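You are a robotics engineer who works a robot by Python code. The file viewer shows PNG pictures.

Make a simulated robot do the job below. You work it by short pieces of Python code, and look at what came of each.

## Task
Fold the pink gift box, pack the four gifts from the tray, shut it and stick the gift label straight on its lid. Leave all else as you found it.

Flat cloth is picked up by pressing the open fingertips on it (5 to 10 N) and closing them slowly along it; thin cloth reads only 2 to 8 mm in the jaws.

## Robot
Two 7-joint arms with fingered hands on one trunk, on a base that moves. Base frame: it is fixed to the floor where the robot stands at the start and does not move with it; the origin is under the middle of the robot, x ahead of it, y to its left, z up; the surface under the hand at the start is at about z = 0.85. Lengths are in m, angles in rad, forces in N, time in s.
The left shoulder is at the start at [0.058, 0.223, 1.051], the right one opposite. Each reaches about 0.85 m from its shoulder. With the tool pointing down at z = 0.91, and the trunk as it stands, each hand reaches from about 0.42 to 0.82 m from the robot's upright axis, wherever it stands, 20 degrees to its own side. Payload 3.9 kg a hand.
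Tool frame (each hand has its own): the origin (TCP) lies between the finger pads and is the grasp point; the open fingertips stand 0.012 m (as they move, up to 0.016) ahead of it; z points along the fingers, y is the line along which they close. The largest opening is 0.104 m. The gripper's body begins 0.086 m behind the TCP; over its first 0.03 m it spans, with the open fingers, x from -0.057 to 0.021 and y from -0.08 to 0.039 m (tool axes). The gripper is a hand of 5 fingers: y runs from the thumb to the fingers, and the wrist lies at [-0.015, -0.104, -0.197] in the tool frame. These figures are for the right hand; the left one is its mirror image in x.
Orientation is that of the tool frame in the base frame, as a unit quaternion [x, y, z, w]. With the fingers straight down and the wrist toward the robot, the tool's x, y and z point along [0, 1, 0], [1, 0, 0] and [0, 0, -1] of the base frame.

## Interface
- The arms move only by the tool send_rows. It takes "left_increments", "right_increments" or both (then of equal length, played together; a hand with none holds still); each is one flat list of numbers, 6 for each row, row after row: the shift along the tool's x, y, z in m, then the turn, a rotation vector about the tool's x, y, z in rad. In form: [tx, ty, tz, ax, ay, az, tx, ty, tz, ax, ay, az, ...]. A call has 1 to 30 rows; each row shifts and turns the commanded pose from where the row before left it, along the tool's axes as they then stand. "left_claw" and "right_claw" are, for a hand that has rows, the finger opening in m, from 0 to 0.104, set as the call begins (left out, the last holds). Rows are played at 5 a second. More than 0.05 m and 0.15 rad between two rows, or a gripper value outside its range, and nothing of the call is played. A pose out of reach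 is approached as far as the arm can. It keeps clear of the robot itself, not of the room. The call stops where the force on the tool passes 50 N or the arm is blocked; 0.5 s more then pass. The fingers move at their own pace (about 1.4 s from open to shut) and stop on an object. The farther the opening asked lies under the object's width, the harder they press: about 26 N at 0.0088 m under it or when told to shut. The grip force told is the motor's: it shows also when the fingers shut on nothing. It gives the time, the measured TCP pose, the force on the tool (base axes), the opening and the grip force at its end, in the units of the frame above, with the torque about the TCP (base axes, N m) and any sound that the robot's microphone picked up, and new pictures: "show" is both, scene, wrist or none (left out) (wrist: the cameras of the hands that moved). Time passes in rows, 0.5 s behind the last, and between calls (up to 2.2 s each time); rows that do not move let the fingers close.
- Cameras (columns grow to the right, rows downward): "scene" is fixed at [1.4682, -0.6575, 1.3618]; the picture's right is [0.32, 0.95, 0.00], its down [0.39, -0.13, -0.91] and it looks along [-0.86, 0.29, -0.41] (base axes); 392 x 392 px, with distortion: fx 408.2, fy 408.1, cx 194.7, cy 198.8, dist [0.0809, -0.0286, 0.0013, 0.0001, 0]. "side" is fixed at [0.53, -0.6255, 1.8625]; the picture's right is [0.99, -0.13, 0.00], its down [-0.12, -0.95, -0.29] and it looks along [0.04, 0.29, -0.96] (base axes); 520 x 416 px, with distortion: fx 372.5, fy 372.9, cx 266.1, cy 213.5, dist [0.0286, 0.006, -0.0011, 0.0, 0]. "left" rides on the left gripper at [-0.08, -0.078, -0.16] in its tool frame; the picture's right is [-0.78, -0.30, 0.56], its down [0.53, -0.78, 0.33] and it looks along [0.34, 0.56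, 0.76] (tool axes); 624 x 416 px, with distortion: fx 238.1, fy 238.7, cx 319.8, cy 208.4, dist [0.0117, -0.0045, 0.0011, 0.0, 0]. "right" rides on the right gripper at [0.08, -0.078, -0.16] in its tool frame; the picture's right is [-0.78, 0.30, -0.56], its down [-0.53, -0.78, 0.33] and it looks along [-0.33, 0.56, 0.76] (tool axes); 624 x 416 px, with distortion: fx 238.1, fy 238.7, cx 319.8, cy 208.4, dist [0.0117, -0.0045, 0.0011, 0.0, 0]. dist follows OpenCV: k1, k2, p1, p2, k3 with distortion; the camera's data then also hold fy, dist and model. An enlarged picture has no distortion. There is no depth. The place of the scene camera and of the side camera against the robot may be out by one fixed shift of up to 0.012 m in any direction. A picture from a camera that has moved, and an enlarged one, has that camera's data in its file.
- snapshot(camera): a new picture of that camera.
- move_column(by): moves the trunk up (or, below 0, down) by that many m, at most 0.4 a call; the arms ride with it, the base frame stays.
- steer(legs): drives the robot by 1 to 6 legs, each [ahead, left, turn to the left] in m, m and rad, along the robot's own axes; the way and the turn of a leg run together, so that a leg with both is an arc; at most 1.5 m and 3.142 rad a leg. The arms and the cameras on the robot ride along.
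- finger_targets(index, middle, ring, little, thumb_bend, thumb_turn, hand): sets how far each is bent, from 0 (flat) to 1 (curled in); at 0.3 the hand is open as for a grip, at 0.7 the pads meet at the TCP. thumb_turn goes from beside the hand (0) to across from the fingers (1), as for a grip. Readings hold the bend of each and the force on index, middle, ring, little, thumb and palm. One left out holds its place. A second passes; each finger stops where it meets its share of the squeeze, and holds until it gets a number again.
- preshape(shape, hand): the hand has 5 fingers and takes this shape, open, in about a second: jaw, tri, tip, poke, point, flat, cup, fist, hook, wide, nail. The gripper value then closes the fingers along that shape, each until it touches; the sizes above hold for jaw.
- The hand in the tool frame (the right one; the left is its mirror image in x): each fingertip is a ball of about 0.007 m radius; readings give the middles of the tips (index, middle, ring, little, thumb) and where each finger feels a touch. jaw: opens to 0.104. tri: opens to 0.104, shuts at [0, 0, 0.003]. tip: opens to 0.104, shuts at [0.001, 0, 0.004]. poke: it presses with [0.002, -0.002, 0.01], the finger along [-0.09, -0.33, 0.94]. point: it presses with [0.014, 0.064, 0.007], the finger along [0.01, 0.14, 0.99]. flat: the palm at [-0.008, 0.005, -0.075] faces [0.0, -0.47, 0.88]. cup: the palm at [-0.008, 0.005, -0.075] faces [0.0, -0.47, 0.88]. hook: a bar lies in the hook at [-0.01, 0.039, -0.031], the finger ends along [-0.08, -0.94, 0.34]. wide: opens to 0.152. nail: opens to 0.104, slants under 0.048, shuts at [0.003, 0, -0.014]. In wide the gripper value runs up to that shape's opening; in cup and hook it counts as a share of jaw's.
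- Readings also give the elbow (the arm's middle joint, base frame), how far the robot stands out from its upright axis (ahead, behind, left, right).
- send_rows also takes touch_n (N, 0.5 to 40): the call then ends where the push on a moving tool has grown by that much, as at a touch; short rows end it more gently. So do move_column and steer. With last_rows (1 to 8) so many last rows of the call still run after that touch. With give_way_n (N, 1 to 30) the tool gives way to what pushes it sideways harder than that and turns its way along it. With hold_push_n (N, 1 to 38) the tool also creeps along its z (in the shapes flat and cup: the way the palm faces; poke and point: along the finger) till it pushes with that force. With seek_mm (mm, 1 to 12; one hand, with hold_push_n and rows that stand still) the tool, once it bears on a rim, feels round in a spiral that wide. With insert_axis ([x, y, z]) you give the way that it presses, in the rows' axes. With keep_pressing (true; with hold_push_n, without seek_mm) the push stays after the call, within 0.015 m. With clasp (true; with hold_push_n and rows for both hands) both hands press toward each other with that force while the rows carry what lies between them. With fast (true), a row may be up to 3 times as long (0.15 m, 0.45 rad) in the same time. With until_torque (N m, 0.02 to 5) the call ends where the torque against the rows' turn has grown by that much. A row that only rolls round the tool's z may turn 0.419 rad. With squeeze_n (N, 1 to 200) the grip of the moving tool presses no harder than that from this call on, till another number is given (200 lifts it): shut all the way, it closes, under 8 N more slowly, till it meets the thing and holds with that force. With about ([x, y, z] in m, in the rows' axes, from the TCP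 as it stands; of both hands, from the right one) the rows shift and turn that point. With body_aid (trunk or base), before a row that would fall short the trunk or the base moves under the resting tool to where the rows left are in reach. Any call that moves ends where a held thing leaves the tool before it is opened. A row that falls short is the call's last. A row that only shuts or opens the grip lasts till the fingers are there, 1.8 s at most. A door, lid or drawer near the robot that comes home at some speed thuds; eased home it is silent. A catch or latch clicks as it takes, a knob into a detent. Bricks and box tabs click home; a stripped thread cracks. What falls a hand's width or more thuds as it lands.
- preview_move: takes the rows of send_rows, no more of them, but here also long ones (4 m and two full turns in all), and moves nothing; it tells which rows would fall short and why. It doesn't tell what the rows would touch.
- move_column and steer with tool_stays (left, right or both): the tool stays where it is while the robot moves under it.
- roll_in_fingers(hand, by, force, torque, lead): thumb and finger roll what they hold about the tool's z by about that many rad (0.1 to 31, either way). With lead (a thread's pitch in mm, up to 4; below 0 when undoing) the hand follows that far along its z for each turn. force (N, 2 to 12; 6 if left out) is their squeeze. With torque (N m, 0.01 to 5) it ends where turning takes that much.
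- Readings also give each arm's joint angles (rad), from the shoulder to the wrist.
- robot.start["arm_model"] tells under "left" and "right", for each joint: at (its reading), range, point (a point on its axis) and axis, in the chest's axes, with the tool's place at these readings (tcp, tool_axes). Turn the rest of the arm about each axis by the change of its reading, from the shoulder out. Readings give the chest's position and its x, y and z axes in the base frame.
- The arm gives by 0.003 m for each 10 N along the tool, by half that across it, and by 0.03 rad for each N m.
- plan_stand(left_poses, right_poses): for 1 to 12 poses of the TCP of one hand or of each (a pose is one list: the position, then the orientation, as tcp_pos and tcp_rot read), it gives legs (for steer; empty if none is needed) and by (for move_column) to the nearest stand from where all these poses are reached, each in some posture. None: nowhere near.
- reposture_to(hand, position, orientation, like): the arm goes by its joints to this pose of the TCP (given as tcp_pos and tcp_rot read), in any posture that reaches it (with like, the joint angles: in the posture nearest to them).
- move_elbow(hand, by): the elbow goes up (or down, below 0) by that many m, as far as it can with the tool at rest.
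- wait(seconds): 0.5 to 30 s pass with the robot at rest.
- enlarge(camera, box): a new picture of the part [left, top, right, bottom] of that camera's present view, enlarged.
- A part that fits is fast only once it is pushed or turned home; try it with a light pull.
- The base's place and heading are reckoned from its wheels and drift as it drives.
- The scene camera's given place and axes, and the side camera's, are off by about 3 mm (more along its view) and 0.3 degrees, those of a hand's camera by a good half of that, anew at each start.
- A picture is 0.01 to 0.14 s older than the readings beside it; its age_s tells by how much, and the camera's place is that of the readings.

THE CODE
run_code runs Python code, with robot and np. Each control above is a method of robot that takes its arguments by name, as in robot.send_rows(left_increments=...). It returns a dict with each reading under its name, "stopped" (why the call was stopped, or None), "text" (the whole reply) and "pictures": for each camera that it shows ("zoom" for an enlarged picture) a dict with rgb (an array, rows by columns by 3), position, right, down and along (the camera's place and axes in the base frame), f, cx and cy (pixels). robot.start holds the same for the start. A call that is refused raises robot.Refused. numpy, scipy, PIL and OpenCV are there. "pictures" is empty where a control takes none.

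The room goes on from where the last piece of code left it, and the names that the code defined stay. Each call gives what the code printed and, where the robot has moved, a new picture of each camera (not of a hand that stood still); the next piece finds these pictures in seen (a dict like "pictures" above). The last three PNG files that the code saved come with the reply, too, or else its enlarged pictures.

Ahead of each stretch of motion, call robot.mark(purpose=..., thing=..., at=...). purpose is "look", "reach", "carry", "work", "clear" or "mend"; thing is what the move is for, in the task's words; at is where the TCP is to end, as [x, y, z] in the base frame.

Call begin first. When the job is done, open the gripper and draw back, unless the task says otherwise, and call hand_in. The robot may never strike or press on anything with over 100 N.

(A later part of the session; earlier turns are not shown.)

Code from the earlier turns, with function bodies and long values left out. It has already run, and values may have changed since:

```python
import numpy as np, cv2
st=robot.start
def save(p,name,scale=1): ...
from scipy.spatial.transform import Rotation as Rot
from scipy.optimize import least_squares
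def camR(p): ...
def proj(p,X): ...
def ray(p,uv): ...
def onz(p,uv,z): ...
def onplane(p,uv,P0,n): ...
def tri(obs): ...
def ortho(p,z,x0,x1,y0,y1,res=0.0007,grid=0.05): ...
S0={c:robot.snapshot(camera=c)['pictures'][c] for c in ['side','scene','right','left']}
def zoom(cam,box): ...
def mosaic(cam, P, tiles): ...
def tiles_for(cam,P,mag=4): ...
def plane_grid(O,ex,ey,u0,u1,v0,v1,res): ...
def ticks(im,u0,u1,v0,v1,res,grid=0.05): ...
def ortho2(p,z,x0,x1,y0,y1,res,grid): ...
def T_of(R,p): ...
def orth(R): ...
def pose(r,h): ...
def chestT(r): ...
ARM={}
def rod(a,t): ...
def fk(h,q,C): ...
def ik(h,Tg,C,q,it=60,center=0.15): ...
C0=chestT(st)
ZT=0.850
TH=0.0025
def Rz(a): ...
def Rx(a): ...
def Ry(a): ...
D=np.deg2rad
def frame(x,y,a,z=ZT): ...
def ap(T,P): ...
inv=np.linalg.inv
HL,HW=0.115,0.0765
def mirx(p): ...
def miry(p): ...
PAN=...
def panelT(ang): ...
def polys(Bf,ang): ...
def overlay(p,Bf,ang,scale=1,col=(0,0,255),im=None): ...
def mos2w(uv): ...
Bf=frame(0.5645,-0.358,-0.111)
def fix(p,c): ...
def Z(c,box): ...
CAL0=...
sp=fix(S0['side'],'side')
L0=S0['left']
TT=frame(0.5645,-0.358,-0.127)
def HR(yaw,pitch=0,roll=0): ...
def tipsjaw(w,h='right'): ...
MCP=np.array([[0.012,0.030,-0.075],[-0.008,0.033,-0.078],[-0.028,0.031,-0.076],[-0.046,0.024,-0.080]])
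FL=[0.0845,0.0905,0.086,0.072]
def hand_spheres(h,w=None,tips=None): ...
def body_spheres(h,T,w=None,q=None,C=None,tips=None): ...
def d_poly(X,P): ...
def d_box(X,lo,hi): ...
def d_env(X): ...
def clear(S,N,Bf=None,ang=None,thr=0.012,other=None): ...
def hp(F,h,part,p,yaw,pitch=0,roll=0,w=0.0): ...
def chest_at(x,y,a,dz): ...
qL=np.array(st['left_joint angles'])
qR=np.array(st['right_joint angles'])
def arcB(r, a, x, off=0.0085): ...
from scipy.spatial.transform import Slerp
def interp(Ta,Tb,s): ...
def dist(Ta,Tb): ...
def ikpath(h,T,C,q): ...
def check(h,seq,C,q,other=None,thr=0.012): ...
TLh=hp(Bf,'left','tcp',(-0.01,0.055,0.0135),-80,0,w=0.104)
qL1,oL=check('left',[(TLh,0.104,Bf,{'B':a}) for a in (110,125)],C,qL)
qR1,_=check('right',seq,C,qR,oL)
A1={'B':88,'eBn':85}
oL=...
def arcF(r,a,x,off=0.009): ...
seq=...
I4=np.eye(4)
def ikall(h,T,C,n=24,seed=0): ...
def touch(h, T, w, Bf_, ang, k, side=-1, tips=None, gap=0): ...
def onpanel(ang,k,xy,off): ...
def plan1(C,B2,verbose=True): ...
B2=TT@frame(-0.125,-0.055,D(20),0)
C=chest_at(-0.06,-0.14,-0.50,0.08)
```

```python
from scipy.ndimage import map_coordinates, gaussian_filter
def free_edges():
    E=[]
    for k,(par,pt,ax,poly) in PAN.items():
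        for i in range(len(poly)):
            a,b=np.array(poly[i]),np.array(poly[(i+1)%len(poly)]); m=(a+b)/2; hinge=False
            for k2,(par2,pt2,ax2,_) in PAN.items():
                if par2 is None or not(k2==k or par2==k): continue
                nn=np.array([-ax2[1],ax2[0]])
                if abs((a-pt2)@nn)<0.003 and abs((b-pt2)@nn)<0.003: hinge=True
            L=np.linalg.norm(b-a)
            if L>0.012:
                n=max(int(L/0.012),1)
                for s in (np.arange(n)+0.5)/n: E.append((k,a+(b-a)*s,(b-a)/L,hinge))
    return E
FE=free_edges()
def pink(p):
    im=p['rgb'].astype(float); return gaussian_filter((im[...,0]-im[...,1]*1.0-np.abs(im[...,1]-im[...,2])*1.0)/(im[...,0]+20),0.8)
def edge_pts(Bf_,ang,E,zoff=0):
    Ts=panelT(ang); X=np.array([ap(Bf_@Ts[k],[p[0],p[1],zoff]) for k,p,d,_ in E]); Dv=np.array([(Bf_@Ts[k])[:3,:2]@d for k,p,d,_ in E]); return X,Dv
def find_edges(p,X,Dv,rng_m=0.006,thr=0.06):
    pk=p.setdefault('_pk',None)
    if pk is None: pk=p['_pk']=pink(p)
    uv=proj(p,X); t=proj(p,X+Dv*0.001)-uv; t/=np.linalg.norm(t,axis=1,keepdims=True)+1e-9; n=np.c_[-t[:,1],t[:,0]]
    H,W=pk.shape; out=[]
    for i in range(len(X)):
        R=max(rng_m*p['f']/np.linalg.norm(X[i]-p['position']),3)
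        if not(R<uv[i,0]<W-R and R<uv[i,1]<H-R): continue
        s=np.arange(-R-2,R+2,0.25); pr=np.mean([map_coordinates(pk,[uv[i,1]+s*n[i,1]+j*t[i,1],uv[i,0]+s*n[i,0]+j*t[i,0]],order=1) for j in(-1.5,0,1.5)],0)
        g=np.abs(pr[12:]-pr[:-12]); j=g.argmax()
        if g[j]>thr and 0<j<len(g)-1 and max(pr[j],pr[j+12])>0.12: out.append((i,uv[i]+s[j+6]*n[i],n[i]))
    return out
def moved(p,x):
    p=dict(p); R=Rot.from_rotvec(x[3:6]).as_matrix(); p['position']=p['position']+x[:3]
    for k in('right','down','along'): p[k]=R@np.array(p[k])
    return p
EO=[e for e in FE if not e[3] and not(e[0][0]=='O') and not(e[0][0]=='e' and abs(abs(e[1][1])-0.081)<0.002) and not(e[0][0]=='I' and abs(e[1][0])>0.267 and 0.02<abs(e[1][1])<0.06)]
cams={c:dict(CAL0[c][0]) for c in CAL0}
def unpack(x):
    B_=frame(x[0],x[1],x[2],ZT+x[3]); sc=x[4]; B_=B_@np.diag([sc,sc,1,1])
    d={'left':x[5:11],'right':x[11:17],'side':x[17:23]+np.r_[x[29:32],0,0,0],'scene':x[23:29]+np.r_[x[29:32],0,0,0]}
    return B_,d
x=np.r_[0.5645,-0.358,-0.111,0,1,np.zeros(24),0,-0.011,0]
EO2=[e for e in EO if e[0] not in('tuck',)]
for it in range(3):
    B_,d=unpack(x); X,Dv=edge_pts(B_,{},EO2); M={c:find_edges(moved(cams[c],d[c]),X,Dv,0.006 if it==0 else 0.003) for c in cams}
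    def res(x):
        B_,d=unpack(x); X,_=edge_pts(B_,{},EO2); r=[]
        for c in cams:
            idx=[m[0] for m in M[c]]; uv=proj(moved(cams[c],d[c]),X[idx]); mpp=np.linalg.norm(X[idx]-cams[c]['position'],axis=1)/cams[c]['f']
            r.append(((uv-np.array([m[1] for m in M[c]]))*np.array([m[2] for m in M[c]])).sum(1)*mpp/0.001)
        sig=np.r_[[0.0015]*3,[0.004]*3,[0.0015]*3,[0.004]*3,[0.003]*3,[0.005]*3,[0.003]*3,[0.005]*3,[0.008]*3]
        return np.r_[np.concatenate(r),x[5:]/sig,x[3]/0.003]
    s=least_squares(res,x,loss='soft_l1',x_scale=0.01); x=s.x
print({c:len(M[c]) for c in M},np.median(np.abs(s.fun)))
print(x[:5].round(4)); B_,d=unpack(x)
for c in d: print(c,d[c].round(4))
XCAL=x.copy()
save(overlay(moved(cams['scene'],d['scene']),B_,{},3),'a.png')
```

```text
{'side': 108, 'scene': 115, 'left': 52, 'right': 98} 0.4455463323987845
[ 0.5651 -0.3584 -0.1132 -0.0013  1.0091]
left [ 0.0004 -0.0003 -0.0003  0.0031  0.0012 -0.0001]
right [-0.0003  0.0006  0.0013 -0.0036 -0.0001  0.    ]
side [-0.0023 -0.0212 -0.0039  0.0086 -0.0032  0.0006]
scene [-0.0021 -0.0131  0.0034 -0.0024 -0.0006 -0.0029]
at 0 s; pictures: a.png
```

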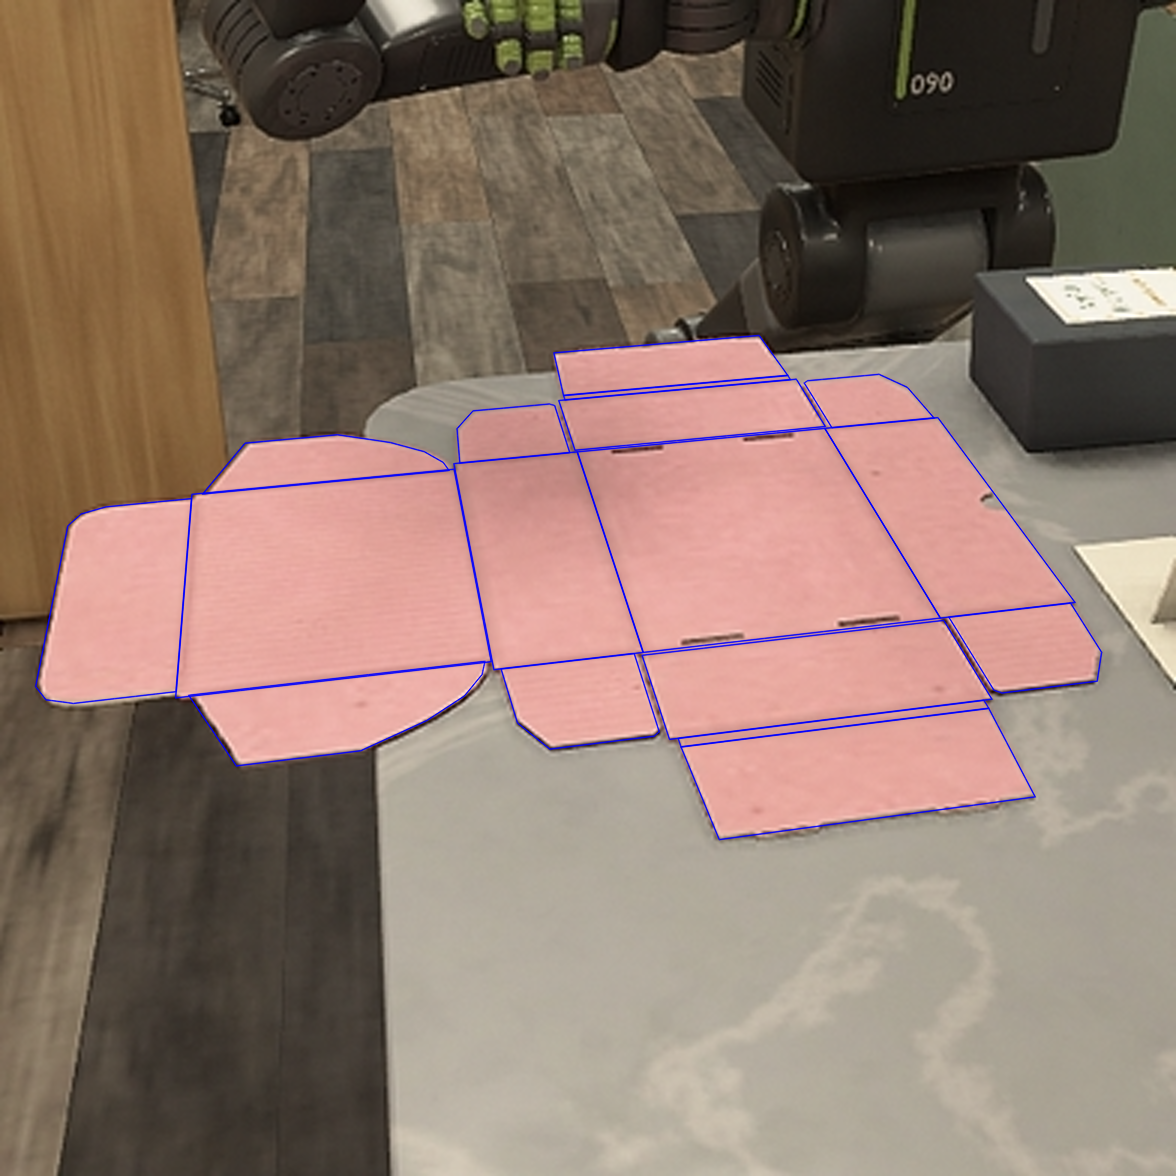

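```python
zs=zoom('side',[150,0,265,70]); zc=zoom('scene',[80,15,200,150])
TLs,TRs=pose(st,'left'),pose(st,'right')
ftL=ap(TLs,st['left_fingertips']); ftR=ap(TRs,st['right_fingertips'])
extra=[('side',zs,ftL[4],np.array([411,477])/2),('side',zs,ftL[0],np.array([866,450])/2),('scene',zc,ftR[0],np.array([572,719])/2.2),('scene',zc,ftR[1],np.array([529,727])/2.2),('scene',zc,ftR[2],np.array([488,722])/2.2)]
x=np.r_[XCAL,0,0]
for it in range(3):
    B_,d=unpack(x); an={'lid':x[32]*100}; X,Dv=edge_pts(B_,an,EO); M={c:find_edges(moved(cams[c],d[c]),X,Dv,0.004) for c in cams}
    def res(x):
        B_,d=unpack(x); X,_=edge_pts(B_,{'lid':x[32]*100},EO); r=[]
        for c in cams:
            idx=[m[0] for m in M[c]]; uv=proj(moved(cams[c],d[c]),X[idx]); mpp=np.linalg.norm(X[idx]-cams[c]['position'],axis=1)/cams[c]['f']
            r.append(((uv-np.array([m[1] for m in M[c]]))*np.array([m[2] for m in M[c]])).sum(1)*mpp/0.0025)
        for c,z,Xw,uv in extra: r.append((proj(moved(z,d[c]),Xw)[0]-uv)/z['f']/0.0012)
        sig=np.r_[[0.0015]*3,[0.003]*3,[0.0015]*3,[0.003]*3,[0.002]*3,[0.004]*3,[0.002]*3,[0.004]*3,[0.008]*3]
        return np.r_[np.concatenate(r),x[5:32]/sig,x[3]/0.003,x[33]]
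    s=least_squares(res,x,loss='soft_l1',x_scale=0.01); x=s.x
print(x[:5].round(4),'lid',x[32]*100); B_,d=unpack(x)
for c in d: print(c,d[c].round(4))
XCAL=x.copy(); CORR={c:d[c] for c in('side','scene')}
W2R=np.eye(4)   # start frame -> reckoned frame
def fix(p,c):
    p=dict(p); p.pop('_pk',None)
    if c in CORR:
        p=moved(p,CORR[c]); p['position']=ap(W2R,p['position'])
        for k in('right','down','along'): p[k]=W2R[:3,:3]@p[k]
    return p
Bf=frame(x[0],x[1],x[2])
# ---- motion helpers
last=st; CMD={h:pose(st,h) for h in('left','right')}
def upd(r,sync=()):
    global last
    last=r
    for h in('left','right'):
        if h+'_tcp_pos' in r:
            d,a=dist(CMD[h],pose(r,h))
            if h in sync or d>0.012 or a>0.08: CMD[h]=pose(r,h)
    return r
def steps(T0,Ts,dl=0.03,da=0.12):
    out=[];prev=T0
    for T in Ts:
        d,a=dist(prev,T); n=max(int(np.ceil(max(d/dl,a/da)-1e-6)),1)
        out+=[interp(prev,T,s) for s in np.arange(1,n+1)/n]; prev=T
    return out
def smooth(T0,Ts,n=None,dl=0.03,da=0.12,ease=True):
    # flowing path through the poses Ts, n rows
    from scipy.interpolate import PchipInterpolator
    K=[T0]+list(Ts); c=np.r_[0,np.cumsum([max(dist(a,b)[0]/dl,dist(a,b)[1]/da,1e-3) for a,b in zip(K,K[1:])])]
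    P=PchipInterpolator(c,np.array([T[:3,3] for T in K])); Rr=Slerp(c,Rot.from_matrix([T[:3,:3] for T in K]))
    if n is None: n=int(np.ceil(c[-1]*1.15))+1
    u=np.arange(1,n+1)/n
    if ease: u=0.75*u+0.25*(u*u*(3-2*u))
    s=np.clip(u*c[-1],0,c[-1]); return [T_of(R,p) for R,p in zip(Rr(s).as_matrix(),P(s))]
def rows_of(T0,Ts):
    out=[];prev=T0
    for T in Ts:
        Dl=inv(prev)@T; out+=list(Dl[:3,3])+list(Rot.from_matrix(Dl[:3,:3]).as_rotvec()); prev=T
    return [float(v) for v in out]
def brief(r):
    s='t %.1f stopped=%s'%(r.get('t',-1),r['stopped'])
    for h in('left','right'):
        if h+'_tcp_pos' in r:
            s+='\n %s p%s err %.1fmm/%.1fdeg F%s w%.4f g%.1f ff%s q%s'%(h[0],np.round(r[h+'_tcp_pos'],4),dist(CMD[h],pose(r,h))[0]*1000,np.rad2deg(dist(CMD[h],pose(r,h))[1]),r[h+'_contact_force'],r[h+'_grip_width'],r[h+'_grasp_force'],r[h+'_finger forces'],np.round(r[h+'_joint angles'],1))
    known=('left_','right_','t:','trunk travel','robot x','stands out','chest')
    for l in r['text'].split('\n'):
        if l.strip() and not l.startswith(known): s+='\n   >> '+l
    print(s)
def run(L=None,R=None,lw=None,rw=None,quiet=False,**kw):
    n=max(len(L or []),len(R or [])); P={'left':L,'right':R}; r=None
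    for h in P:
        if P[h] is not None: P[h]=list(P[h])+[P[h][-1]]*(n-len(P[h]))
    for i in range(0,n,30):
        a=dict(kw)
        for h,w in(('left',lw),('right',rw)):
            if P[h] is not None:
                a[h+'_increments']=rows_of(CMD[h],P[h][i:i+30])
                if w is not None and i==0: a[h+'_claw']=float(w)
        r=robot.send_rows(**a)
        for h in P:
            if P[h] is not None: CMD[h]=P[h][i:i+30][-1]
        if not quiet or r['stopped']: brief(r)
        upd(r,[h for h in P if P[h] is not None] if (r['stopped'] or 'hold_push_n' in kw) else ())
        if r['stopped']: break
    return r
def preview(L=None,R=None):
    a={h+'_increments':rows_of(CMD[h],P) for h,P in(('left',L),('right',R)) if P is not None}
    r=robot.preview_move(**a); print('\n'.join(l for l in r['text'].split('\n') if 'fingertips' not in l)); return r
def leg(x0,x1):
    th=(x1[2]-x0[2]+np.pi)%(2*np.pi)-np.pi; d=Rz(-x0[2])[:2,:2]@(np.array(x1[:2])-x0[:2])
    V=np.eye(2) if abs(th)<1e-4 else np.array([[np.sin(th),-(1-np.cos(th))],[1-np.cos(th),np.sin(th)]])/th
    return [float(v) for v in np.r_[np.linalg.solve(V,d),th]]
def mark(purpose,thing,T): robot.mark(purpose=purpose,thing=thing,at=[float(v) for v in (T[:3,3] if np.ndim(T)==2 else T)])
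# how would the right arm get to its first pose from the planned stand?
STN=(-0.02,-0.20,-0.42)
Cn=chest_at(*STN,0.04); TRh=hp(Bf,'right','tcp',(0.02,-0.025,0.04),25,0,w=0.104)
Teq=C0@inv(Cn)@TRh; preview(R=[Teq])
print(ikpath('right',TRh,Cn,qR))
B2=TT@frame(-0.135,-0.055,D(20),0)
plan1(Cn,B2)
```

```text
[ 5.6490e-01 -3.5730e-01 -1.1270e-01  1.0000e-04  1.0119e+00] lid 0.09398560584014781
left [ 0.      0.0016  0.0002  0.0016 -0.0004  0.0001]
right [-0.001   0.0004  0.0036 -0.001  -0.0001  0.001 ]
side [-0.0001 -0.0131  0.0042  0.0006 -0.0007  0.0013]
scene [ 0.0002 -0.0122  0.0055 -0.0012 -0.0004 -0.0014]
every row is in reach
(array([ 1.72921921,  0.14967272, -1.56567584,  1.17339346, -1.78527725,
        0.9522721 , -2.79536979]), np.float64(1.2412670766236366e-16), np.float64(7.885633553036685e-17))
   0.54 [ 1.6  0.1 -1.4  1.2  1.2 -1.   0.3]
   0.53 [ 1.8  0.1 -1.8  1.2  1.5 -0.8  0.4]
   0.52 [ 1.9  0.1 -1.9  1.2  1.6 -0.7  0.4]
   0.51 [ 1.9  0.1 -1.9  1.2  1.6 -0.7  0.4]
   0.51 [ 1.5  0.1 -1.2  1.2  1.  -1.1  0.3]
   0.51 [ 1.5  0.1 -1.2  1.2  1.  -1.1  0.2]
r ok [ 1.6  0.1 -1.4  1.2  1.2 -1.   0.3] elz 1.04 ['middleTip-table 2', 'middleTip-floor -0']
r ok [ 1.5  0.5 -1.3  1.7  1.3 -1.1  0.1] elz 1.03 ['middleTip-table 2', 'middleTip-floor -0']
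l ok [ 1.   0.7 -2.2  2.2 -1.8 -1.6  2. ] elz 0.90 ['fore-table 7', 'thumb-F 5', 'thumb-eFn 8']
l ok [ 0.9  0.8 -2.   2.3 -1.7 -1.5  1.9] elz 0.91 ['thumbTip-F 0', 'thumb-eFn 4']
l ok [ 0.9  0.8 -1.9  2.4 -1.6 -1.3  1.8] elz 0.92 ['thumbTip-F 0', 'thumb-eFn 8']
l FAIL 4/0 [ 1.   0.8 -1.8  2.5 -1.3 -1.2  1.7] elz 0.92 ['thumbTip-F 0', 'thumbTip-eFn 9']
l ok [ 1.   0.7 -1.7  2.5 -1.  -1.1  1.6] elz 0.92 ['upper-disp 29', 'thumbTip-F 0', 'thumbTip-eFn 9', 'middle-other:cam 24']
l ok [ 2.3  0.5 -2.5  1.8 -0.2  0.3  2. ] elz 1.23 ['thumbTip-table 3', 'thumbTip-floor 0', 'thumb-F 5']
r ok [ 0.3  0.3  0.2  1.2  2.4 -1.3 -2. ] elz 0.78 ['ring-lid 8', 'middle-fn 5']
r ok [ 0.3  0.3  0.3  1.4  2.2 -1.2 -1.7] elz 0.79 ['middle-lid -1', 'middle-fn -4']
r ok [ 0.3  0.4  0.2  1.6  2.1 -1.1 -1.4] elz 0.79 ['index-lid -0', 'index-fn 0']
r ok [ 0.3  0.5  0.2  1.8  1.9 -1.1 -1.1] elz 0.81 ['indexTip-lid 0', 'index-fn 2']
r ok [ 0.4  0.6  0.1  1.9  1.8 -1.2 -0.9] elz 0.84 ['indexTip-lid 0', 'index-fn 8']
r ok [ 0.6  0.7 -0.2  1.9  1.8 -1.3 -0.8] elz 0.87 ['indexTip-lid 0']
r ok [ 0.7  0.7 -0.2  2.   1.8 -1.3 -0.7] elz 0.88 ['indexTip-lid 0']
r ok [-0.1  0.6  0.3  2.2  1.8 -0.9 -1. ] elz 0.83 ['index-eBn -0']
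r ok [-0.2  0.5  0.2  2.4  1.4 -0.7 -0.7] elz 0.82 ['indexTip-eBn -0']
r FAIL 27/3 [-0.2  0.2 -0.1  2.5  0.7 -0.6 -0.5] elz 0.79 ['indexTip-eBn -0']
r FAIL 16/1 [-0.3 -0.3 -0.3  2.5  0.  -0.5 -0.4] elz 0.81 ['indexTip-eBn 0']
r FAIL 34/4 [-0.7 -0.  -0.7  2.5 -0.2 -0.1 -0.3] elz 0.88 ['littleTip-eFn -0']
r FAIL 47/6 [-0.4  0.4 -0.5  2.5  0.1 -0.2 -0. ] elz 0.82 ['littleTip-eFn -0']
r FAIL 17/2 [ 0.1  0.9 -0.5  2.5  0.5 -0.2  0.2] elz 0.87 ['ringTip-eFn -0']
r ok [ 0.6  1.1 -1.   2.4  0.8 -0.1  0.2] elz 0.94 ['middleTip-eFn 0', 'little-eBn 7']
r ok [-0.5  0.8 -0.6  2.   0.4  1.  -0.2] elz 0.90 ['middle-In 0']
r FAIL 19/3 [-0.7  1.  -0.2  2.5  0.8  0.6 -0.4] elz 0.96 ['middle-In 0']
r FAIL 61/7 [-0.1  0.5 -0.1  2.5  0.9 -0.5 -0.3] elz 0.80 ['middleTip-In 0']
r FAIL 56/5 [ 0.5  0.4 -0.3  2.5  0.7 -1.3  0.1] elz 0.81 ['middleTip-In 0']
r FAIL 12/1 [ 0.8  0.4 -0.6  2.5  0.7 -1.8  0.5] elz 0.86 ['middleTip-In -0']
r ok [ 1.1  0.3 -0.7  2.3  0.8 -1.8  0.6] elz 0.91 ['thumbTip-On 7', 'thumbTip-Sn 0', 'thumbTip-In 0']
r ok [ 1.1  0.5 -0.9  2.3  0.8 -1.7  0.7] elz 0.92 ['thumb-eFn 10', 'fore-fn 10', 'thumb-On 7', 'thumb-Sn 0', 'thumb-In -0']
at 0 s; pictures: scene, side, 061_zoom.png, 062_zoom.png
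```

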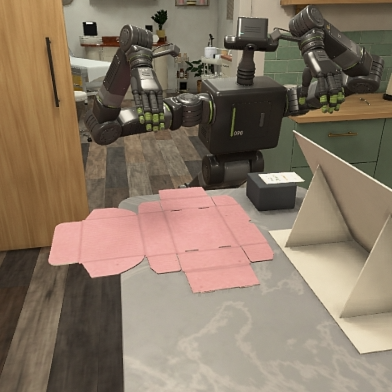

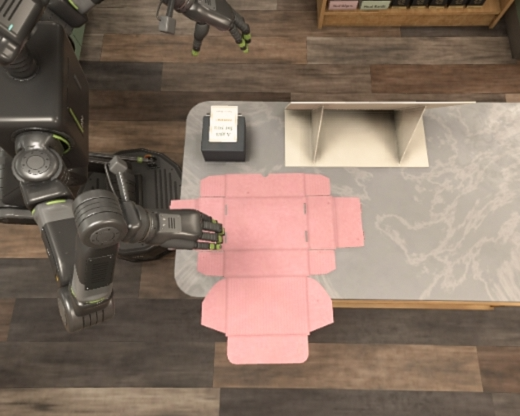

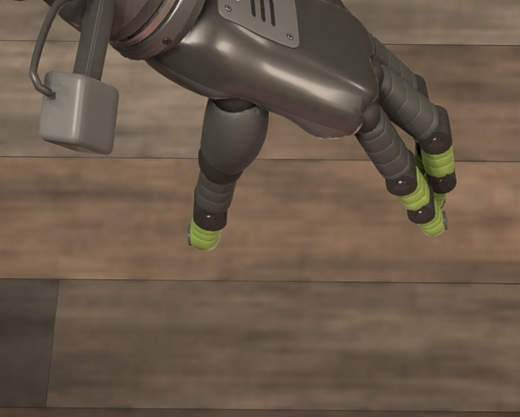

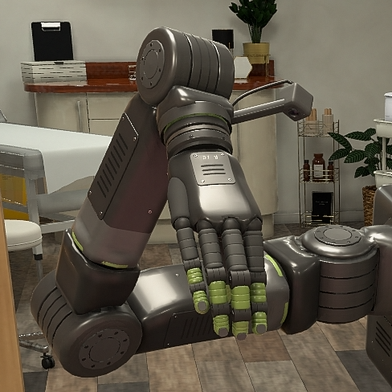

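```python
def wristp(h,T): return ap(T,[-0.015 if h=='right' else 0.015,-0.104,-0.197])
def shoulder(h,C): return ap(C,[0.038,0.223 if h=='left' else -0.223,0])
print([round(np.linalg.norm(fk('right',[1,0.5,-1,a,0,0,0],I4)[1][5]-shoulder('right',I4)),3) for a in(0.3,0.6,0.9,1.2,2.0,2.3,2.48)])
def keys(B2):
    K=[('right',hp(Bf,'right','tcp',(0.0,-0.03,0.0135),22,0,w=0.104))]
    K+=[('left',hp(B2,'left','thumb',arcF(r,a,-0.10),yw,pt,w=0.05)) for r,a,yw,pt in [(0.06,-8,-78,85),(0.06,115,-78,65)]]
    K+=[('left',hp(B2,'left','tcp',(0.05,0.03,0.0135),-110,5))]
    K+=[('right',hp(B2,'right','index',arcB(r,a,-0.09),yw,pt,w=0.104)) for r,a,yw,pt in [(0.11,-5,5,75),(0.10,115,45,28)]]
    K+=[('right',hp(B2,'right','index',p,yw,pt)) for p,yw,pt in [((-0.10,-0.02,0.045),-27,40),((-0.175,0.11,0.045),0,40)]]
    K+=[('right',hp(B2,'right','middle',p,0,pt,w=w)) for p,pt,w in [((-0.248,0,-0.01),80,.06),((-0.22,0,0.09),65,.06),((-0.127,0,0.13),50,.07),((-0.10,0,0.03),0,.02)]]
    return K
res=[]
for ang_ in(10,20):
  B2=TT@frame(-0.135 if ang_==20 else -0.15,-0.055,D(ang_),0); K=keys(B2); Wp=[wristp(h,T) for h,T in K]
  for x_ in np.arange(-0.24,0,0.02):
    for y_ in np.arange(-0.4,0.05,0.03):
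      for a_ in np.arange(-0.8,-0.1,0.08):
        for dz in(0.04,0.08,0.12):
            C=chest_at(x_,y_,a_,dz); d=np.array([np.linalg.norm(w-shoulder(h,C)) for (h,T),w in zip(K,Wp)])
            res.append((min((0.61-d).min()*2,(d-0.22).min()),ang_,x_,y_,a_,dz,d))
res.sort(key=lambda t:-t[0])
for t in res[:60:5]: print(np.round(t[:6],2),t[6].round(2))
```

```text
[np.float64(0.628), np.float64(0.613), np.float64(0.584), np.float64(0.543), np.float64(0.375), np.float64(0.296), np.float64(0.245)]
[ 0.06 10.   -0.06 -0.37 -0.32  0.12] [0.58 0.45 0.32 0.47 0.48 0.28 0.37 0.35 0.47 0.33 0.28 0.34]
[ 0.05 10.   -0.02 -0.4  -0.48  0.12] [0.58 0.45 0.29 0.39 0.47 0.28 0.38 0.37 0.48 0.34 0.29 0.35]
[ 0.05 10.   -0.06 -0.4  -0.32  0.08] [0.58 0.43 0.3  0.45 0.44 0.27 0.37 0.36 0.45 0.32 0.28 0.35]
[ 0.05 10.   -0.04 -0.4  -0.4   0.12] [0.59 0.45 0.31 0.43 0.48 0.28 0.39 0.37 0.48 0.35 0.3  0.36]
[ 0.04 10.   -0.04 -0.34 -0.48  0.12] [0.59 0.43 0.29 0.42 0.49 0.3  0.35 0.33 0.46 0.31 0.26 0.34]
[ 0.04 20.   -0.06 -0.4  -0.32  0.12] [0.59 0.44 0.3  0.45 0.5  0.34 0.36 0.32 0.46 0.31 0.27 0.35]
[ 0.04 10.   -0.02 -0.37 -0.56  0.12] [0.59 0.44 0.28 0.38 0.48 0.3  0.37 0.35 0.47 0.33 0.28 0.35]
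[ 0.04 10.   -0.04 -0.37 -0.48  0.08] [0.59 0.41 0.26 0.41 0.45 0.28 0.35 0.33 0.43 0.3  0.26 0.34]
[ 0.04 10.   -0.06 -0.4  -0.32  0.04] [0.58 0.4  0.27 0.45 0.4  0.26 0.36 0.34 0.41 0.29 0.26 0.35]
[ 0.04 10.   -0.1  -0.37 -0.16  0.08] [0.58 0.46 0.34 0.53 0.44 0.27 0.35 0.33 0.43 0.3  0.26 0.33]
[ 0.03 20.   -0.02 -0.4  -0.4   0.12] [0.57 0.42 0.28 0.4  0.5  0.32 0.34 0.31 0.45 0.3  0.25 0.33]
[ 0.03 10.   -0.12 -0.31 -0.16  0.12] [0.59 0.49 0.38 0.57 0.49 0.32 0.34 0.31 0.45 0.3  0.25 0.33]
at 0 s; pictures: none, as the robot has not moved
```

```python
def xyt(T): return np.array([T[0,3],T[1,3],np.arctan2(T[1,0],T[0,0])])
B2=TT@frame(-0.14,-0.055,D(16),0)
S2=(-0.165,-0.285,-0.30); S1=xyt(Bf@inv(B2)@frame(*S2)); print(S1, ap(inv(TT),[S1[0],S1[1],0.85]), xyt(inv(frame(*S2))@B2))
Bkeep=Bf; Bf=B2
plan1(chest_at(*S2,0.09),B2)
Bf=Bkeep
print(leg((0,0,0.006),S1),leg(S1,S2))
```

```text
[ 0.03036059 -0.09848947 -0.56492485] [-0.56270694  0.18976702  0.        ] [0.59004836 0.06756406 0.45225268]
   0.61 [ 1.5  0.2 -1.4  1.2  1.3 -0.9  0.1]
   0.6 [ 1.7  0.2 -1.8  1.2  1.5 -0.7  0.1]
   0.59 [ 1.4  0.2 -1.3  1.2  1.2 -1.   0. ]
   0.58 [ 1.8  0.2 -1.9  1.2  1.7 -0.6  0.1]
   0.57 [ 1.8  0.2 -2.   1.2  1.7 -0.6  0.1]
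   0.56 [ 1.3  0.2 -1.1  1.2  1.1 -1.1 -0. ]
r ok [ 1.5  0.2 -1.4  1.2  1.3 -0.9  0.1] elz 1.07 ['middleTip-table 2', 'middleTip-floor -0']
r ok [ 1.5  0.2 -1.4  1.2  1.3 -0.9  0.1] elz 1.07 ['middleTip-table 2', 'middleTip-floor -0']
l ok [ 0.8  1.  -1.6  1.8 -2.  -1.3  2.8] elz 0.98 ['thumb-F 5', 'thumb-eFn 8']
l ok [ 0.8  1.1 -1.6  1.9 -2.  -1.2  2.8] elz 1.00 ['thumbTip-F 0', 'thumb-eFn 4']
l ok [ 0.9  1.1 -1.6  2.  -1.9 -1.   2.8] elz 1.02 ['thumbTip-F 0', 'thumb-eFn 8']
l ok [ 1.   1.1 -1.6  2.1 -1.7 -0.8  2.7] elz 1.03 ['thumbTip-F 0', 'thumbTip-eFn 9']
l ok [ 1.1  1.  -1.5  2.1 -1.6 -0.6  2.6] elz 1.02 ['thumbTip-F 0', 'thumbTip-eFn 9', 'middle-other:cam 24']
l ok [ 1.6  0.5 -1.7  1.  -0.8  1.   1.9] elz 1.11 ['thumbTip-table 3', 'thumbTip-floor 0', 'thumb-F 5']
r ok [ 0.6  0.5 -0.8  0.9  0.4  1.1  0.4] elz 0.88 ['ring-lid 8', 'middle-fn 5']
r ok [ 0.6  0.7 -0.8  1.2  0.4  0.8  0.4] elz 0.90 ['middle-lid -1', 'middle-fn -4']
r ok [ 0.6  0.8 -0.9  1.5  0.4  0.6  0.5] elz 0.94 ['index-lid -0', 'index-fn 0']
r ok [ 0.8  1.  -1.   1.7  0.4  0.4  0.7] elz 0.98 ['indexTip-lid 0', 'index-fn 2']
r ok [ 1.3  1.  -1.5  1.8  0.2  0.2  1. ] elz 1.06 ['indexTip-lid 0', 'index-fn 8']
r ok [ 1.8  0.9 -2.   1.8  0.   0.3  1.4] elz 1.15 ['indexTip-lid 0']
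r ok [ 1.9  0.8 -2.1  1.8 -0.   0.3  1.5] elz 1.17 ['indexTip-lid 0']
r ok [ 0.5  1.  -0.8  2.1 -0.3 -0.1  1.2] elz 0.96 ['index-eBn -0']
r ok [ 0.4  0.8 -0.8  2.3 -0.4 -0.4  1.1] elz 0.91 ['indexTip-eBn 0']
r ok [ 0.3  0.4 -0.9  2.2 -0.7 -0.8  1. ] elz 0.84 ['indexTip-eBn -0']
r ok [ 0.3  0.1 -0.9  2.  -1.  -1.1  1. ] elz 0.82 ['indexTip-eBn -0']
r ok [ 0.2  0.1 -1.2  2.1 -1.1 -1.1  1. ] elz 0.81 ['littleTip-eFn -0']
r ok [ 0.3  0.3 -1.1  2.2 -0.8 -0.9  0.9] elz 0.83 ['littleTip-eFn -0']
r ok [ 0.5  0.5 -1.   2.2 -0.4 -0.6  1. ] elz 0.87 ['ringTip-eFn -0']
r ok [ 0.8  0.6 -1.1  2.  -0.2 -0.3  1. ] elz 0.92 ['middleTip-eFn 0', 'little-eBn 7']
r ok [-0.4 -0.1 -0.2  1.7 -0.5  0.9  0.4] elz 0.86 ['middle-In 0']
r ok [-0.4  0.2 -0.5  2.3 -0.7  0.   0.6] elz 0.85 ['middle-In 0']
r ok [ 0.3  0.3 -0.7  2.4 -0.3 -0.9  0.5] elz 0.83 ['middleTip-In -0']
r ok [ 0.5  0.2 -0.7  2.3 -0.1 -1.3  0.5] elz 0.84 ['middleTip-In -0']
r ok [ 0.8  0.1 -0.7  2.1  0.2 -1.6  0.4] elz 0.88 ['middleTip-In -0']
r ok [ 1.   0.  -0.7  1.8  0.3 -1.7  0.5] elz 0.93 ['thumbTip-On 7', 'thumbTip-Sn 0', 'thumbTip-In -0']
r ok [ 1.   0.1 -0.8  1.8  0.4 -1.6  0.5] elz 0.93 ['thumb-eFn 10', 'thumb-On 7', 'thumb-Sn 0', 'thumb-In -0']
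[0.057122604194111, -0.08747705975203254, -0.5709248500292716] [-0.09949770373695759, -0.25195302228208133, 0.2649248500292716]
at 0 s; pictures: none, as the robot has not moved
```

```python
TRh=hp(Bf,'right','tcp',(0.02,-0.03,0.0135),25,0,w=0.104)
mark('reach','pink gift box',TRh)
r=robot.move_column(by=0.09); upd(r,('left','right')); brief(r); print(r['chest position'],r['chest axes'],r['robot x, y, heading'],r['stands out'])
r=robot.steer(legs=[leg(r['robot x, y, heading'],S1)]); upd(r,('left','right')); brief(r); print(r['chest position'],r['chest axes'],r['robot x, y, heading'])
```

```text
t 1.7 stopped=None
 l p[ 0.5051 -0.0077  1.2238] err 0.0mm/0.0deg F[-0.5, -0.6, 0.7] w0.1036 g0.2 ff[0.0, 0.1, 0.0, 0.0, 0.0, 0.0] q[ 1.8  0.1 -0.9  1.4  1.  -2.   1. ]
 r p[ 0.3979 -0.4253  1.1893] err 0.0mm/0.0deg F[-1.1, 0.6, 0.8] w0.1035 g0.1 ff[0.0, 0.0, 0.0, 0.0, 0.0, 0.0] q[ 1.4  1.3 -0.4  1.8 -1.7  1.9 -2.7]
[-0.0117, -0.002, 1.1522] [[0.9983, 0.0001, -0.0582], [0.0, 1.0, 0.0022], [0.0582, -0.0022, 0.9983]] [0.0007, 0.0005, 0.006] [0.581, 0.385, 0.313, 0.607]
t 4.2 stopped=None
 l p[ 0.4479 -0.3747  1.2257] err 0.0mm/0.0deg F[-0.5, -0.9, -0.2] w0.1036 g0.0 ff[0.1, 0.0, 0.0, 0.1, 0.0, 0.0] q[ 1.8  0.1 -0.9  1.4  1.  -2.   1. ]
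 r p[ 0.1341 -0.6707  1.1888] err 0.0mm/0.0deg F[-0.4, 0.1, -0.2] w0.1035 g0.1 ff[0.0, 0.0, 0.0, 0.0, 0.0, 0.1] q[ 1.4  1.3 -0.4  1.8 -1.7  1.9 -2.7]
[0.0168, -0.0939, 1.1511] [[0.8415, -0.5371, -0.0579], [0.5381, 0.8429, 0.0026], [0.0474, -0.0334, 0.9983]] [0.0276, -0.0985, -0.57]
at 4 s; pictures: scene, right, left, side
```

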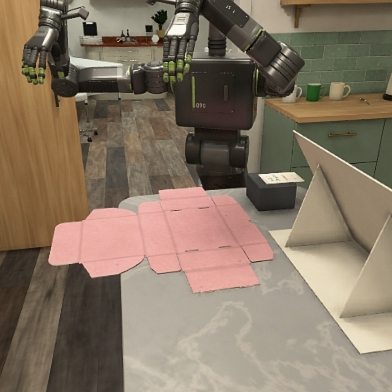

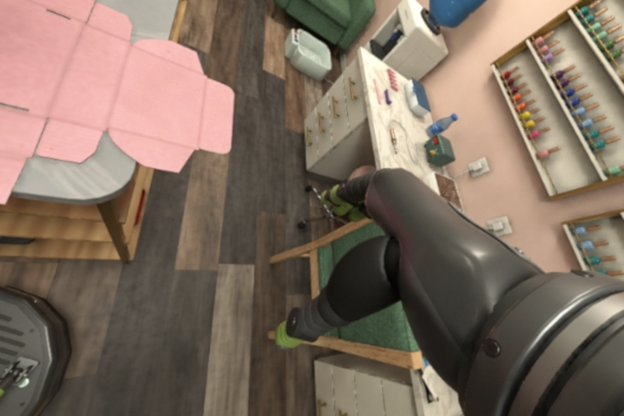

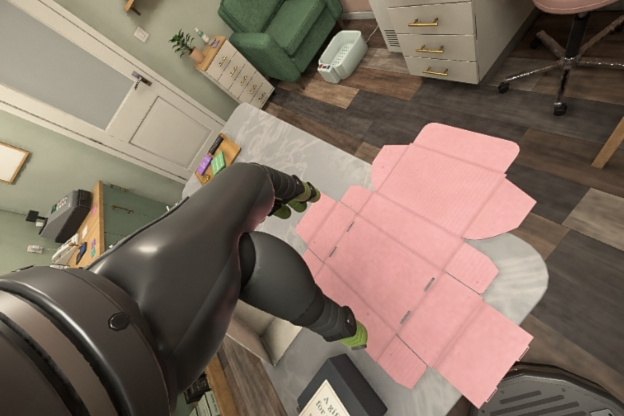

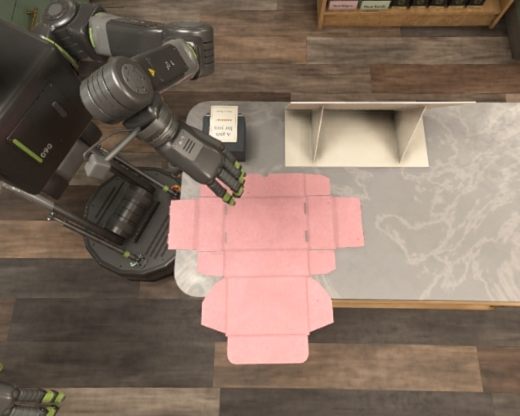

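```python
SC=1.010
for k,(par,pt,ax,poly) in list(PAN.items()):
    PAN[k]=(par,None if pt is None else tuple(np.array(pt)*SC),ax,[tuple(np.array(p)*SC) for p in poly])
HL*=SC; HW*=SC; FE=free_edges()
EO=[e for e in FE if not e[3] and not(e[0][0]=='O') and not(e[0][0]=='e' and abs(abs(e[1][1])-0.082)<0.002) and not(e[0][0]=='I' and abs(e[1][0])>0.269 and 0.02<abs(e[1][1])<0.06)]
def occluders():
    out=[]
    for h in('left','right'):
        out.append(body_spheres(h,pose(last,h),None,last[h+'_joint angles'],chestT(last),tips=last[h+'_fingertips'])[0])
    return np.vstack(out)
def visible(p,X,S,PL=None,names=None):
    o=p['position']; v=X-o; L=np.linalg.norm(v,axis=1); v=v/L[:,None]; S=S[np.linalg.norm(S[:,:3]-o,axis=1)>S[:,3]+0.025]
    t=(S[None,:,:3]-o)@v[:,:,None]; t=t[...,0]; d=np.linalg.norm(S[None,:,:3]-o-t[...,None]*v[:,None,:],axis=2)
    ok=~((d<S[None,:,3]+0.006)&(t>0)&(t<L[:,None])).any(1)
    if PL:
        for k,P in PL.items():
            n=np.cross(P[1]-P[0],P[2]-P[0]); n/=np.linalg.norm(n); tt=((P[0]-o)@n)/(v@n+1e-12); Y=o+v*tt[:,None]
            ok&=~((d_poly(Y,P)<1e-5)&(tt>0)&(tt<L-0.008)&(np.array(names)!=k))
    return ok
def fit_box(pics,B0,ang,free=(),E=None,rng=(0.008,0.004,0.003),pose_free=True,z_free=False,link={}):
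    E=E or EO; S=occluders(); x=np.r_[0,0,0,0,[ang.get(k,0)/100 for k in free]]
    def un(x):
        a=dict(ang); a.update({k:x[4+i]*100 for i,k in enumerate(free)})
        for k,v in link.items(): a[k]=a[v]
        return B0@frame(x[0],x[1],x[2],x[3]),a
    for rg in rng:
        B_,a=un(x); X,Dv=edge_pts(B_,a,E); M=[]
        for p in pics:
            ok=np.where(visible(p,X,S,polys(B_,a),[e[0] for e in E]))[0]; M.append([(ok[i],uv,n) for i,uv,n in find_edges(p,X[ok],Dv[ok],rg)])
        def res(x):
            X,_=edge_pts(*un(x),E); r=[]
            for p,m in zip(pics,M):
                if not m: continue
                idx=[k[0] for k in m]; mpp=np.linalg.norm(X[idx]-p['position'],axis=1)/p['f']
                r.append(((proj(p,X[idx])-np.array([k[1] for k in m]))*np.array([k[2] for k in m])).sum(1)*mpp/0.001)
            return np.r_[np.concatenate(r),x[:3]*(1 if pose_free else 1e5),x[3]*(1 if z_free else 1e5),(x[4:]-np.array([ang.get(k,0)/100 for k in free]))*1.0]
        s=least_squares(res,x,loss='cauchy',x_scale=0.01); x=s.x
    B_,a=un(x); print('fit',xyt(B_).round(4),'z %.4f'%B_[2,3],{k:round(float(a[k]),1) for k in free},'n',[len(m) for m in M],'med %.2f'%np.median(np.abs(s.fun)))
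    return B_,a
def boxzoom(c,B_,ang,pad=12,keys=None):
    p=fix(robot.snapshot(camera=c)['pictures'][c],c); PL=polys(B_,ang); uv=proj(p,np.vstack([PL[k] for k in(keys or PL)])); H,W=p['rgb'].shape[:2]
    uv=uv[uv[:,0]>-9000]; lo=np.clip(uv.min(0)-pad,0,[W-20,H-20]); hi=np.clip(uv.max(0)+pad,lo+20,[W,H])
    return Z(c,[*lo,*hi])
pl,pr=boxzoom('left',Bf,{}),boxzoom('right',Bf,{})
fit_box([pl],Bf,{},rng=(0.015,0.006,0.003)); fit_box([pr],Bf,{},rng=(0.015,0.006,0.003))
Bn,_=fit_box([pl,pr],Bf,{},rng=(0.015,0.006,0.003)); fit_box([pl,pr],Bf,{},rng=(0.015,0.006,0.003),z_free=True)
def rereg(G):
    global W2R,TT
    W2R=G@W2R; TT=G@TT
rereg(Bn@inv(Bf)); Bf=Bn
save(overlay(pl,Bf,{},1.5),'a.png'); TRAY1=zoom('left',[175,120,265,200]); save(TRAY1,'b.png',2)
```

```text
fit [ 0.5658 -0.3587 -0.1109] z 0.8500 {} n [110] med 1.07
fit [ 0.5606 -0.3542 -0.1055] z 0.8500 {} n [75] med 0.64
fit [ 0.5651 -0.3577 -0.1147] z 0.8500 {} n [106, 70] med 1.64
fit [ 0.565  -0.3579 -0.1147] z 0.8506 {} n [106, 67] med 1.83
at 4 s; pictures: a.png, b.png
```

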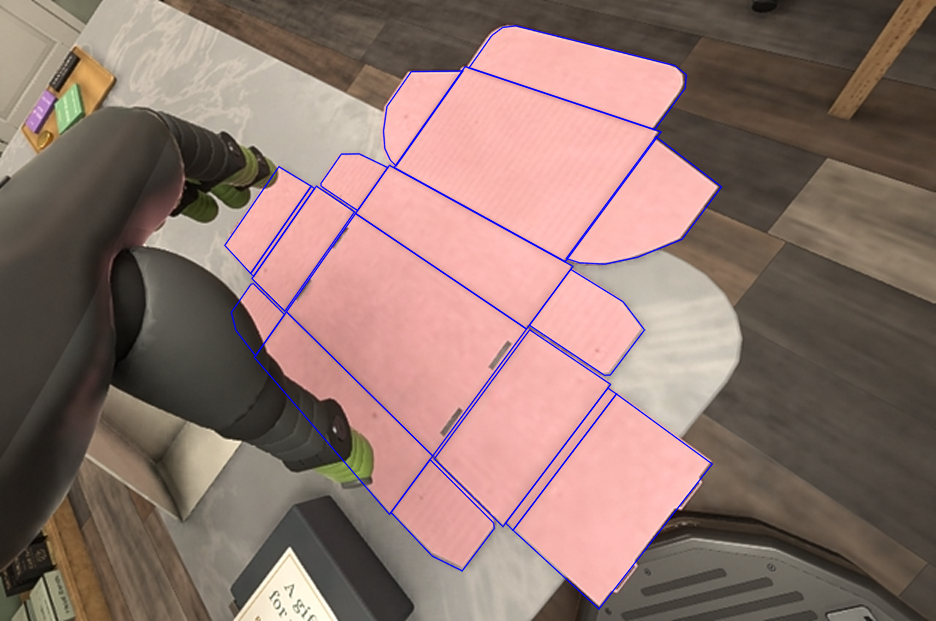

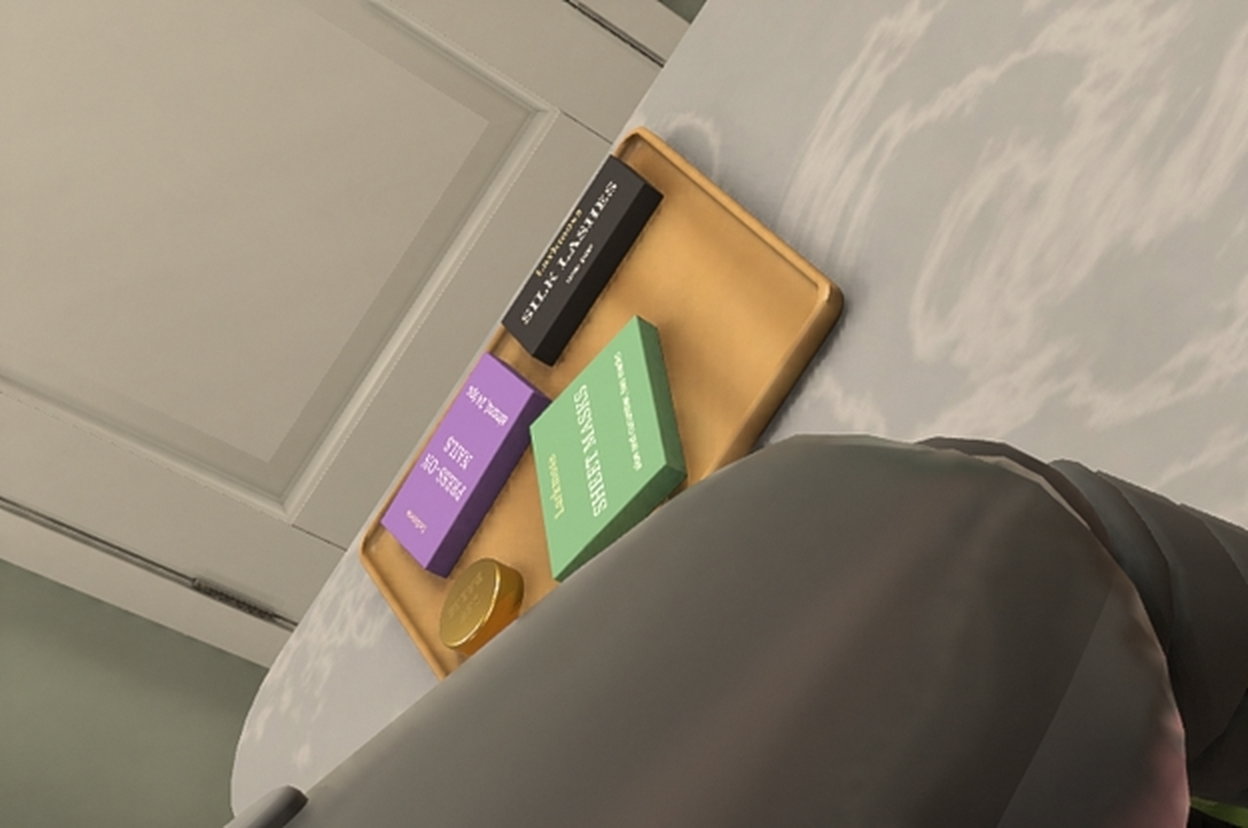

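```python
def Q(h): return np.array(last[h+'_joint angles'])
def quat(T): return [float(v) for v in Rot.from_matrix(T[:3,:3]).as_quat()]
C=chestT(last)
TRh=hp(Bf,'right','tcp',(0.02,-0.03,0.0135),25,0,w=0.104); TRa=TRh.copy(); TRa[2,3]+=0.07
sol=ikall('right',TRa,C); print([ (round(m,2),q.round(1)) for m,q in sol[:3]])
qRa,oR=check('right',[(TRa,0.104,Bf,{})],C,sol[0][1])
TLw=hp(Bf,'left','thumb',(-0.13,0.22,0.19),-75,55,w=0.05)
PL_=smooth(CMD['left'],[TLw]); print(len(PL_))
check('left',[(T,0.05,Bf,{}) for T in PL_[2::3]+PL_[-1:]],C,Q('left'),oR)
preview(L=PL_)
```

```text
[(np.float64(0.55), array([ 1.6,  0.1, -1.6,  1. ,  1.6, -0.9, -0.1])), (np.float64(0.54), array([ 1.5,  0.1, -1.4,  1. ,  1.4, -1. , -0.1])), (np.float64(0.54), array([ 1.7,  0.1, -1.8,  1. ,  1.8, -0.8, -0.1]))]
r ok [ 1.6  0.1 -1.6  1.   1.6 -0.9 -0.1] elz 1.14 []
14
l ok [ 1.8  0.4 -1.1  1.8  1.1 -1.8  1.1] elz 1.22 []
l ok [ 1.7  0.8 -1.   2.2  1.  -1.4  1.1] elz 1.17 []
l ok [ 1.3  1.2 -1.   2.4  0.9 -0.9  0.9] elz 1.12 []
l ok [ 1.   1.6 -1.   2.4  0.4 -0.1  1.2] elz 1.15 []
l ok [ 1.8  1.7 -2.   2.3  0.6  0.2  0.8] elz 1.14 []
every row is in reach
at 4 s; pictures: scene, side
```

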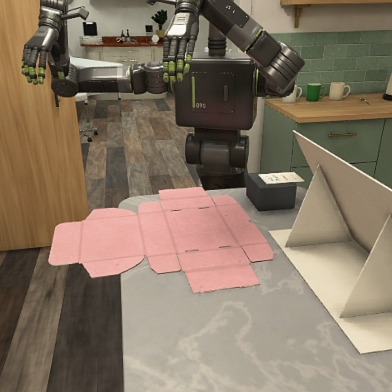

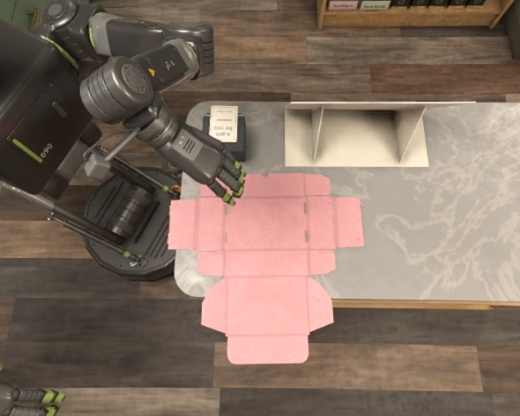

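```python
mark('reach','front wall of the gift box',TLw)
r=run(L=PL_,lw=0.05)
mark('reach','floor of the gift box',TRh)
r=robot.reposture_to(hand='right',position=[float(v) for v in TRa[:3,3]],orientation=quat(TRa),like=[1.5,0.2,-1.3,1.1,1.3,-1.0,0.0]); CMD['right']=TRa; brief(r); upd(r,('right',))
print(r['left_fingertips'],r['left_elbow'],r['right_elbow'])
```

```text
t 8.9 stopped=None
 l p[ 0.4642 -0.1378  1.0683] err 3.0mm/0.4deg F[-0.2, 0.4, 0.4] w0.0504 g0.0 ff[0.1, 0.0, 0.1, 0.1, 0.0, 0.1] q[ 2.2  1.7 -2.3  2.3  0.4  0.2  1. ]
 r p[ 0.1333 -0.6684  1.1896] err 2.6mm/0.1deg F[-1.0, 0.9, -0.2] w0.1035 g0.2 ff[0.0, 0.0, 0.0, 0.0, 0.1, 0.0] q[ 1.4  1.3 -0.4  1.8 -1.7  1.9 -2.7]
   >> left joints allow a turn about the tool's z of: [3.84, -0.175]
t 14.2 stopped=None
 l p[ 0.4664 -0.1381  1.066 ] err 4.4mm/0.3deg F[-1.2, -0.3, -0.1] w0.0504 g0.0 ff[0.0, 0.0, 0.0, 0.0, 0.0, 0.0] q[ 2.1  1.7 -2.2  2.3  0.5  0.2  0.9]
 r p[ 0.582  -0.3891  0.9338] err 0.9mm/0.4deg F[0.9, 0.3, -0.3] w0.1039 g0.0 ff[0.0, 0.0, 0.0, 0.0, 0.0, 0.1] q[ 1.5  0.1 -1.3  1.   1.3 -1.  -0.1]
[[-0.0059, 0.0327, 0.0038], [0.0103, 0.0318, 0.0044], [0.0266, 0.0329, -0.0001], [0.0433, 0.0349, -0.0123], [0.0, -0.0329, 0.0026]] [0.3333, 0.3605, 1.1277] [0.1921, -0.4935, 1.1051]
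at 14 s; pictures: scene, right, left, side
```

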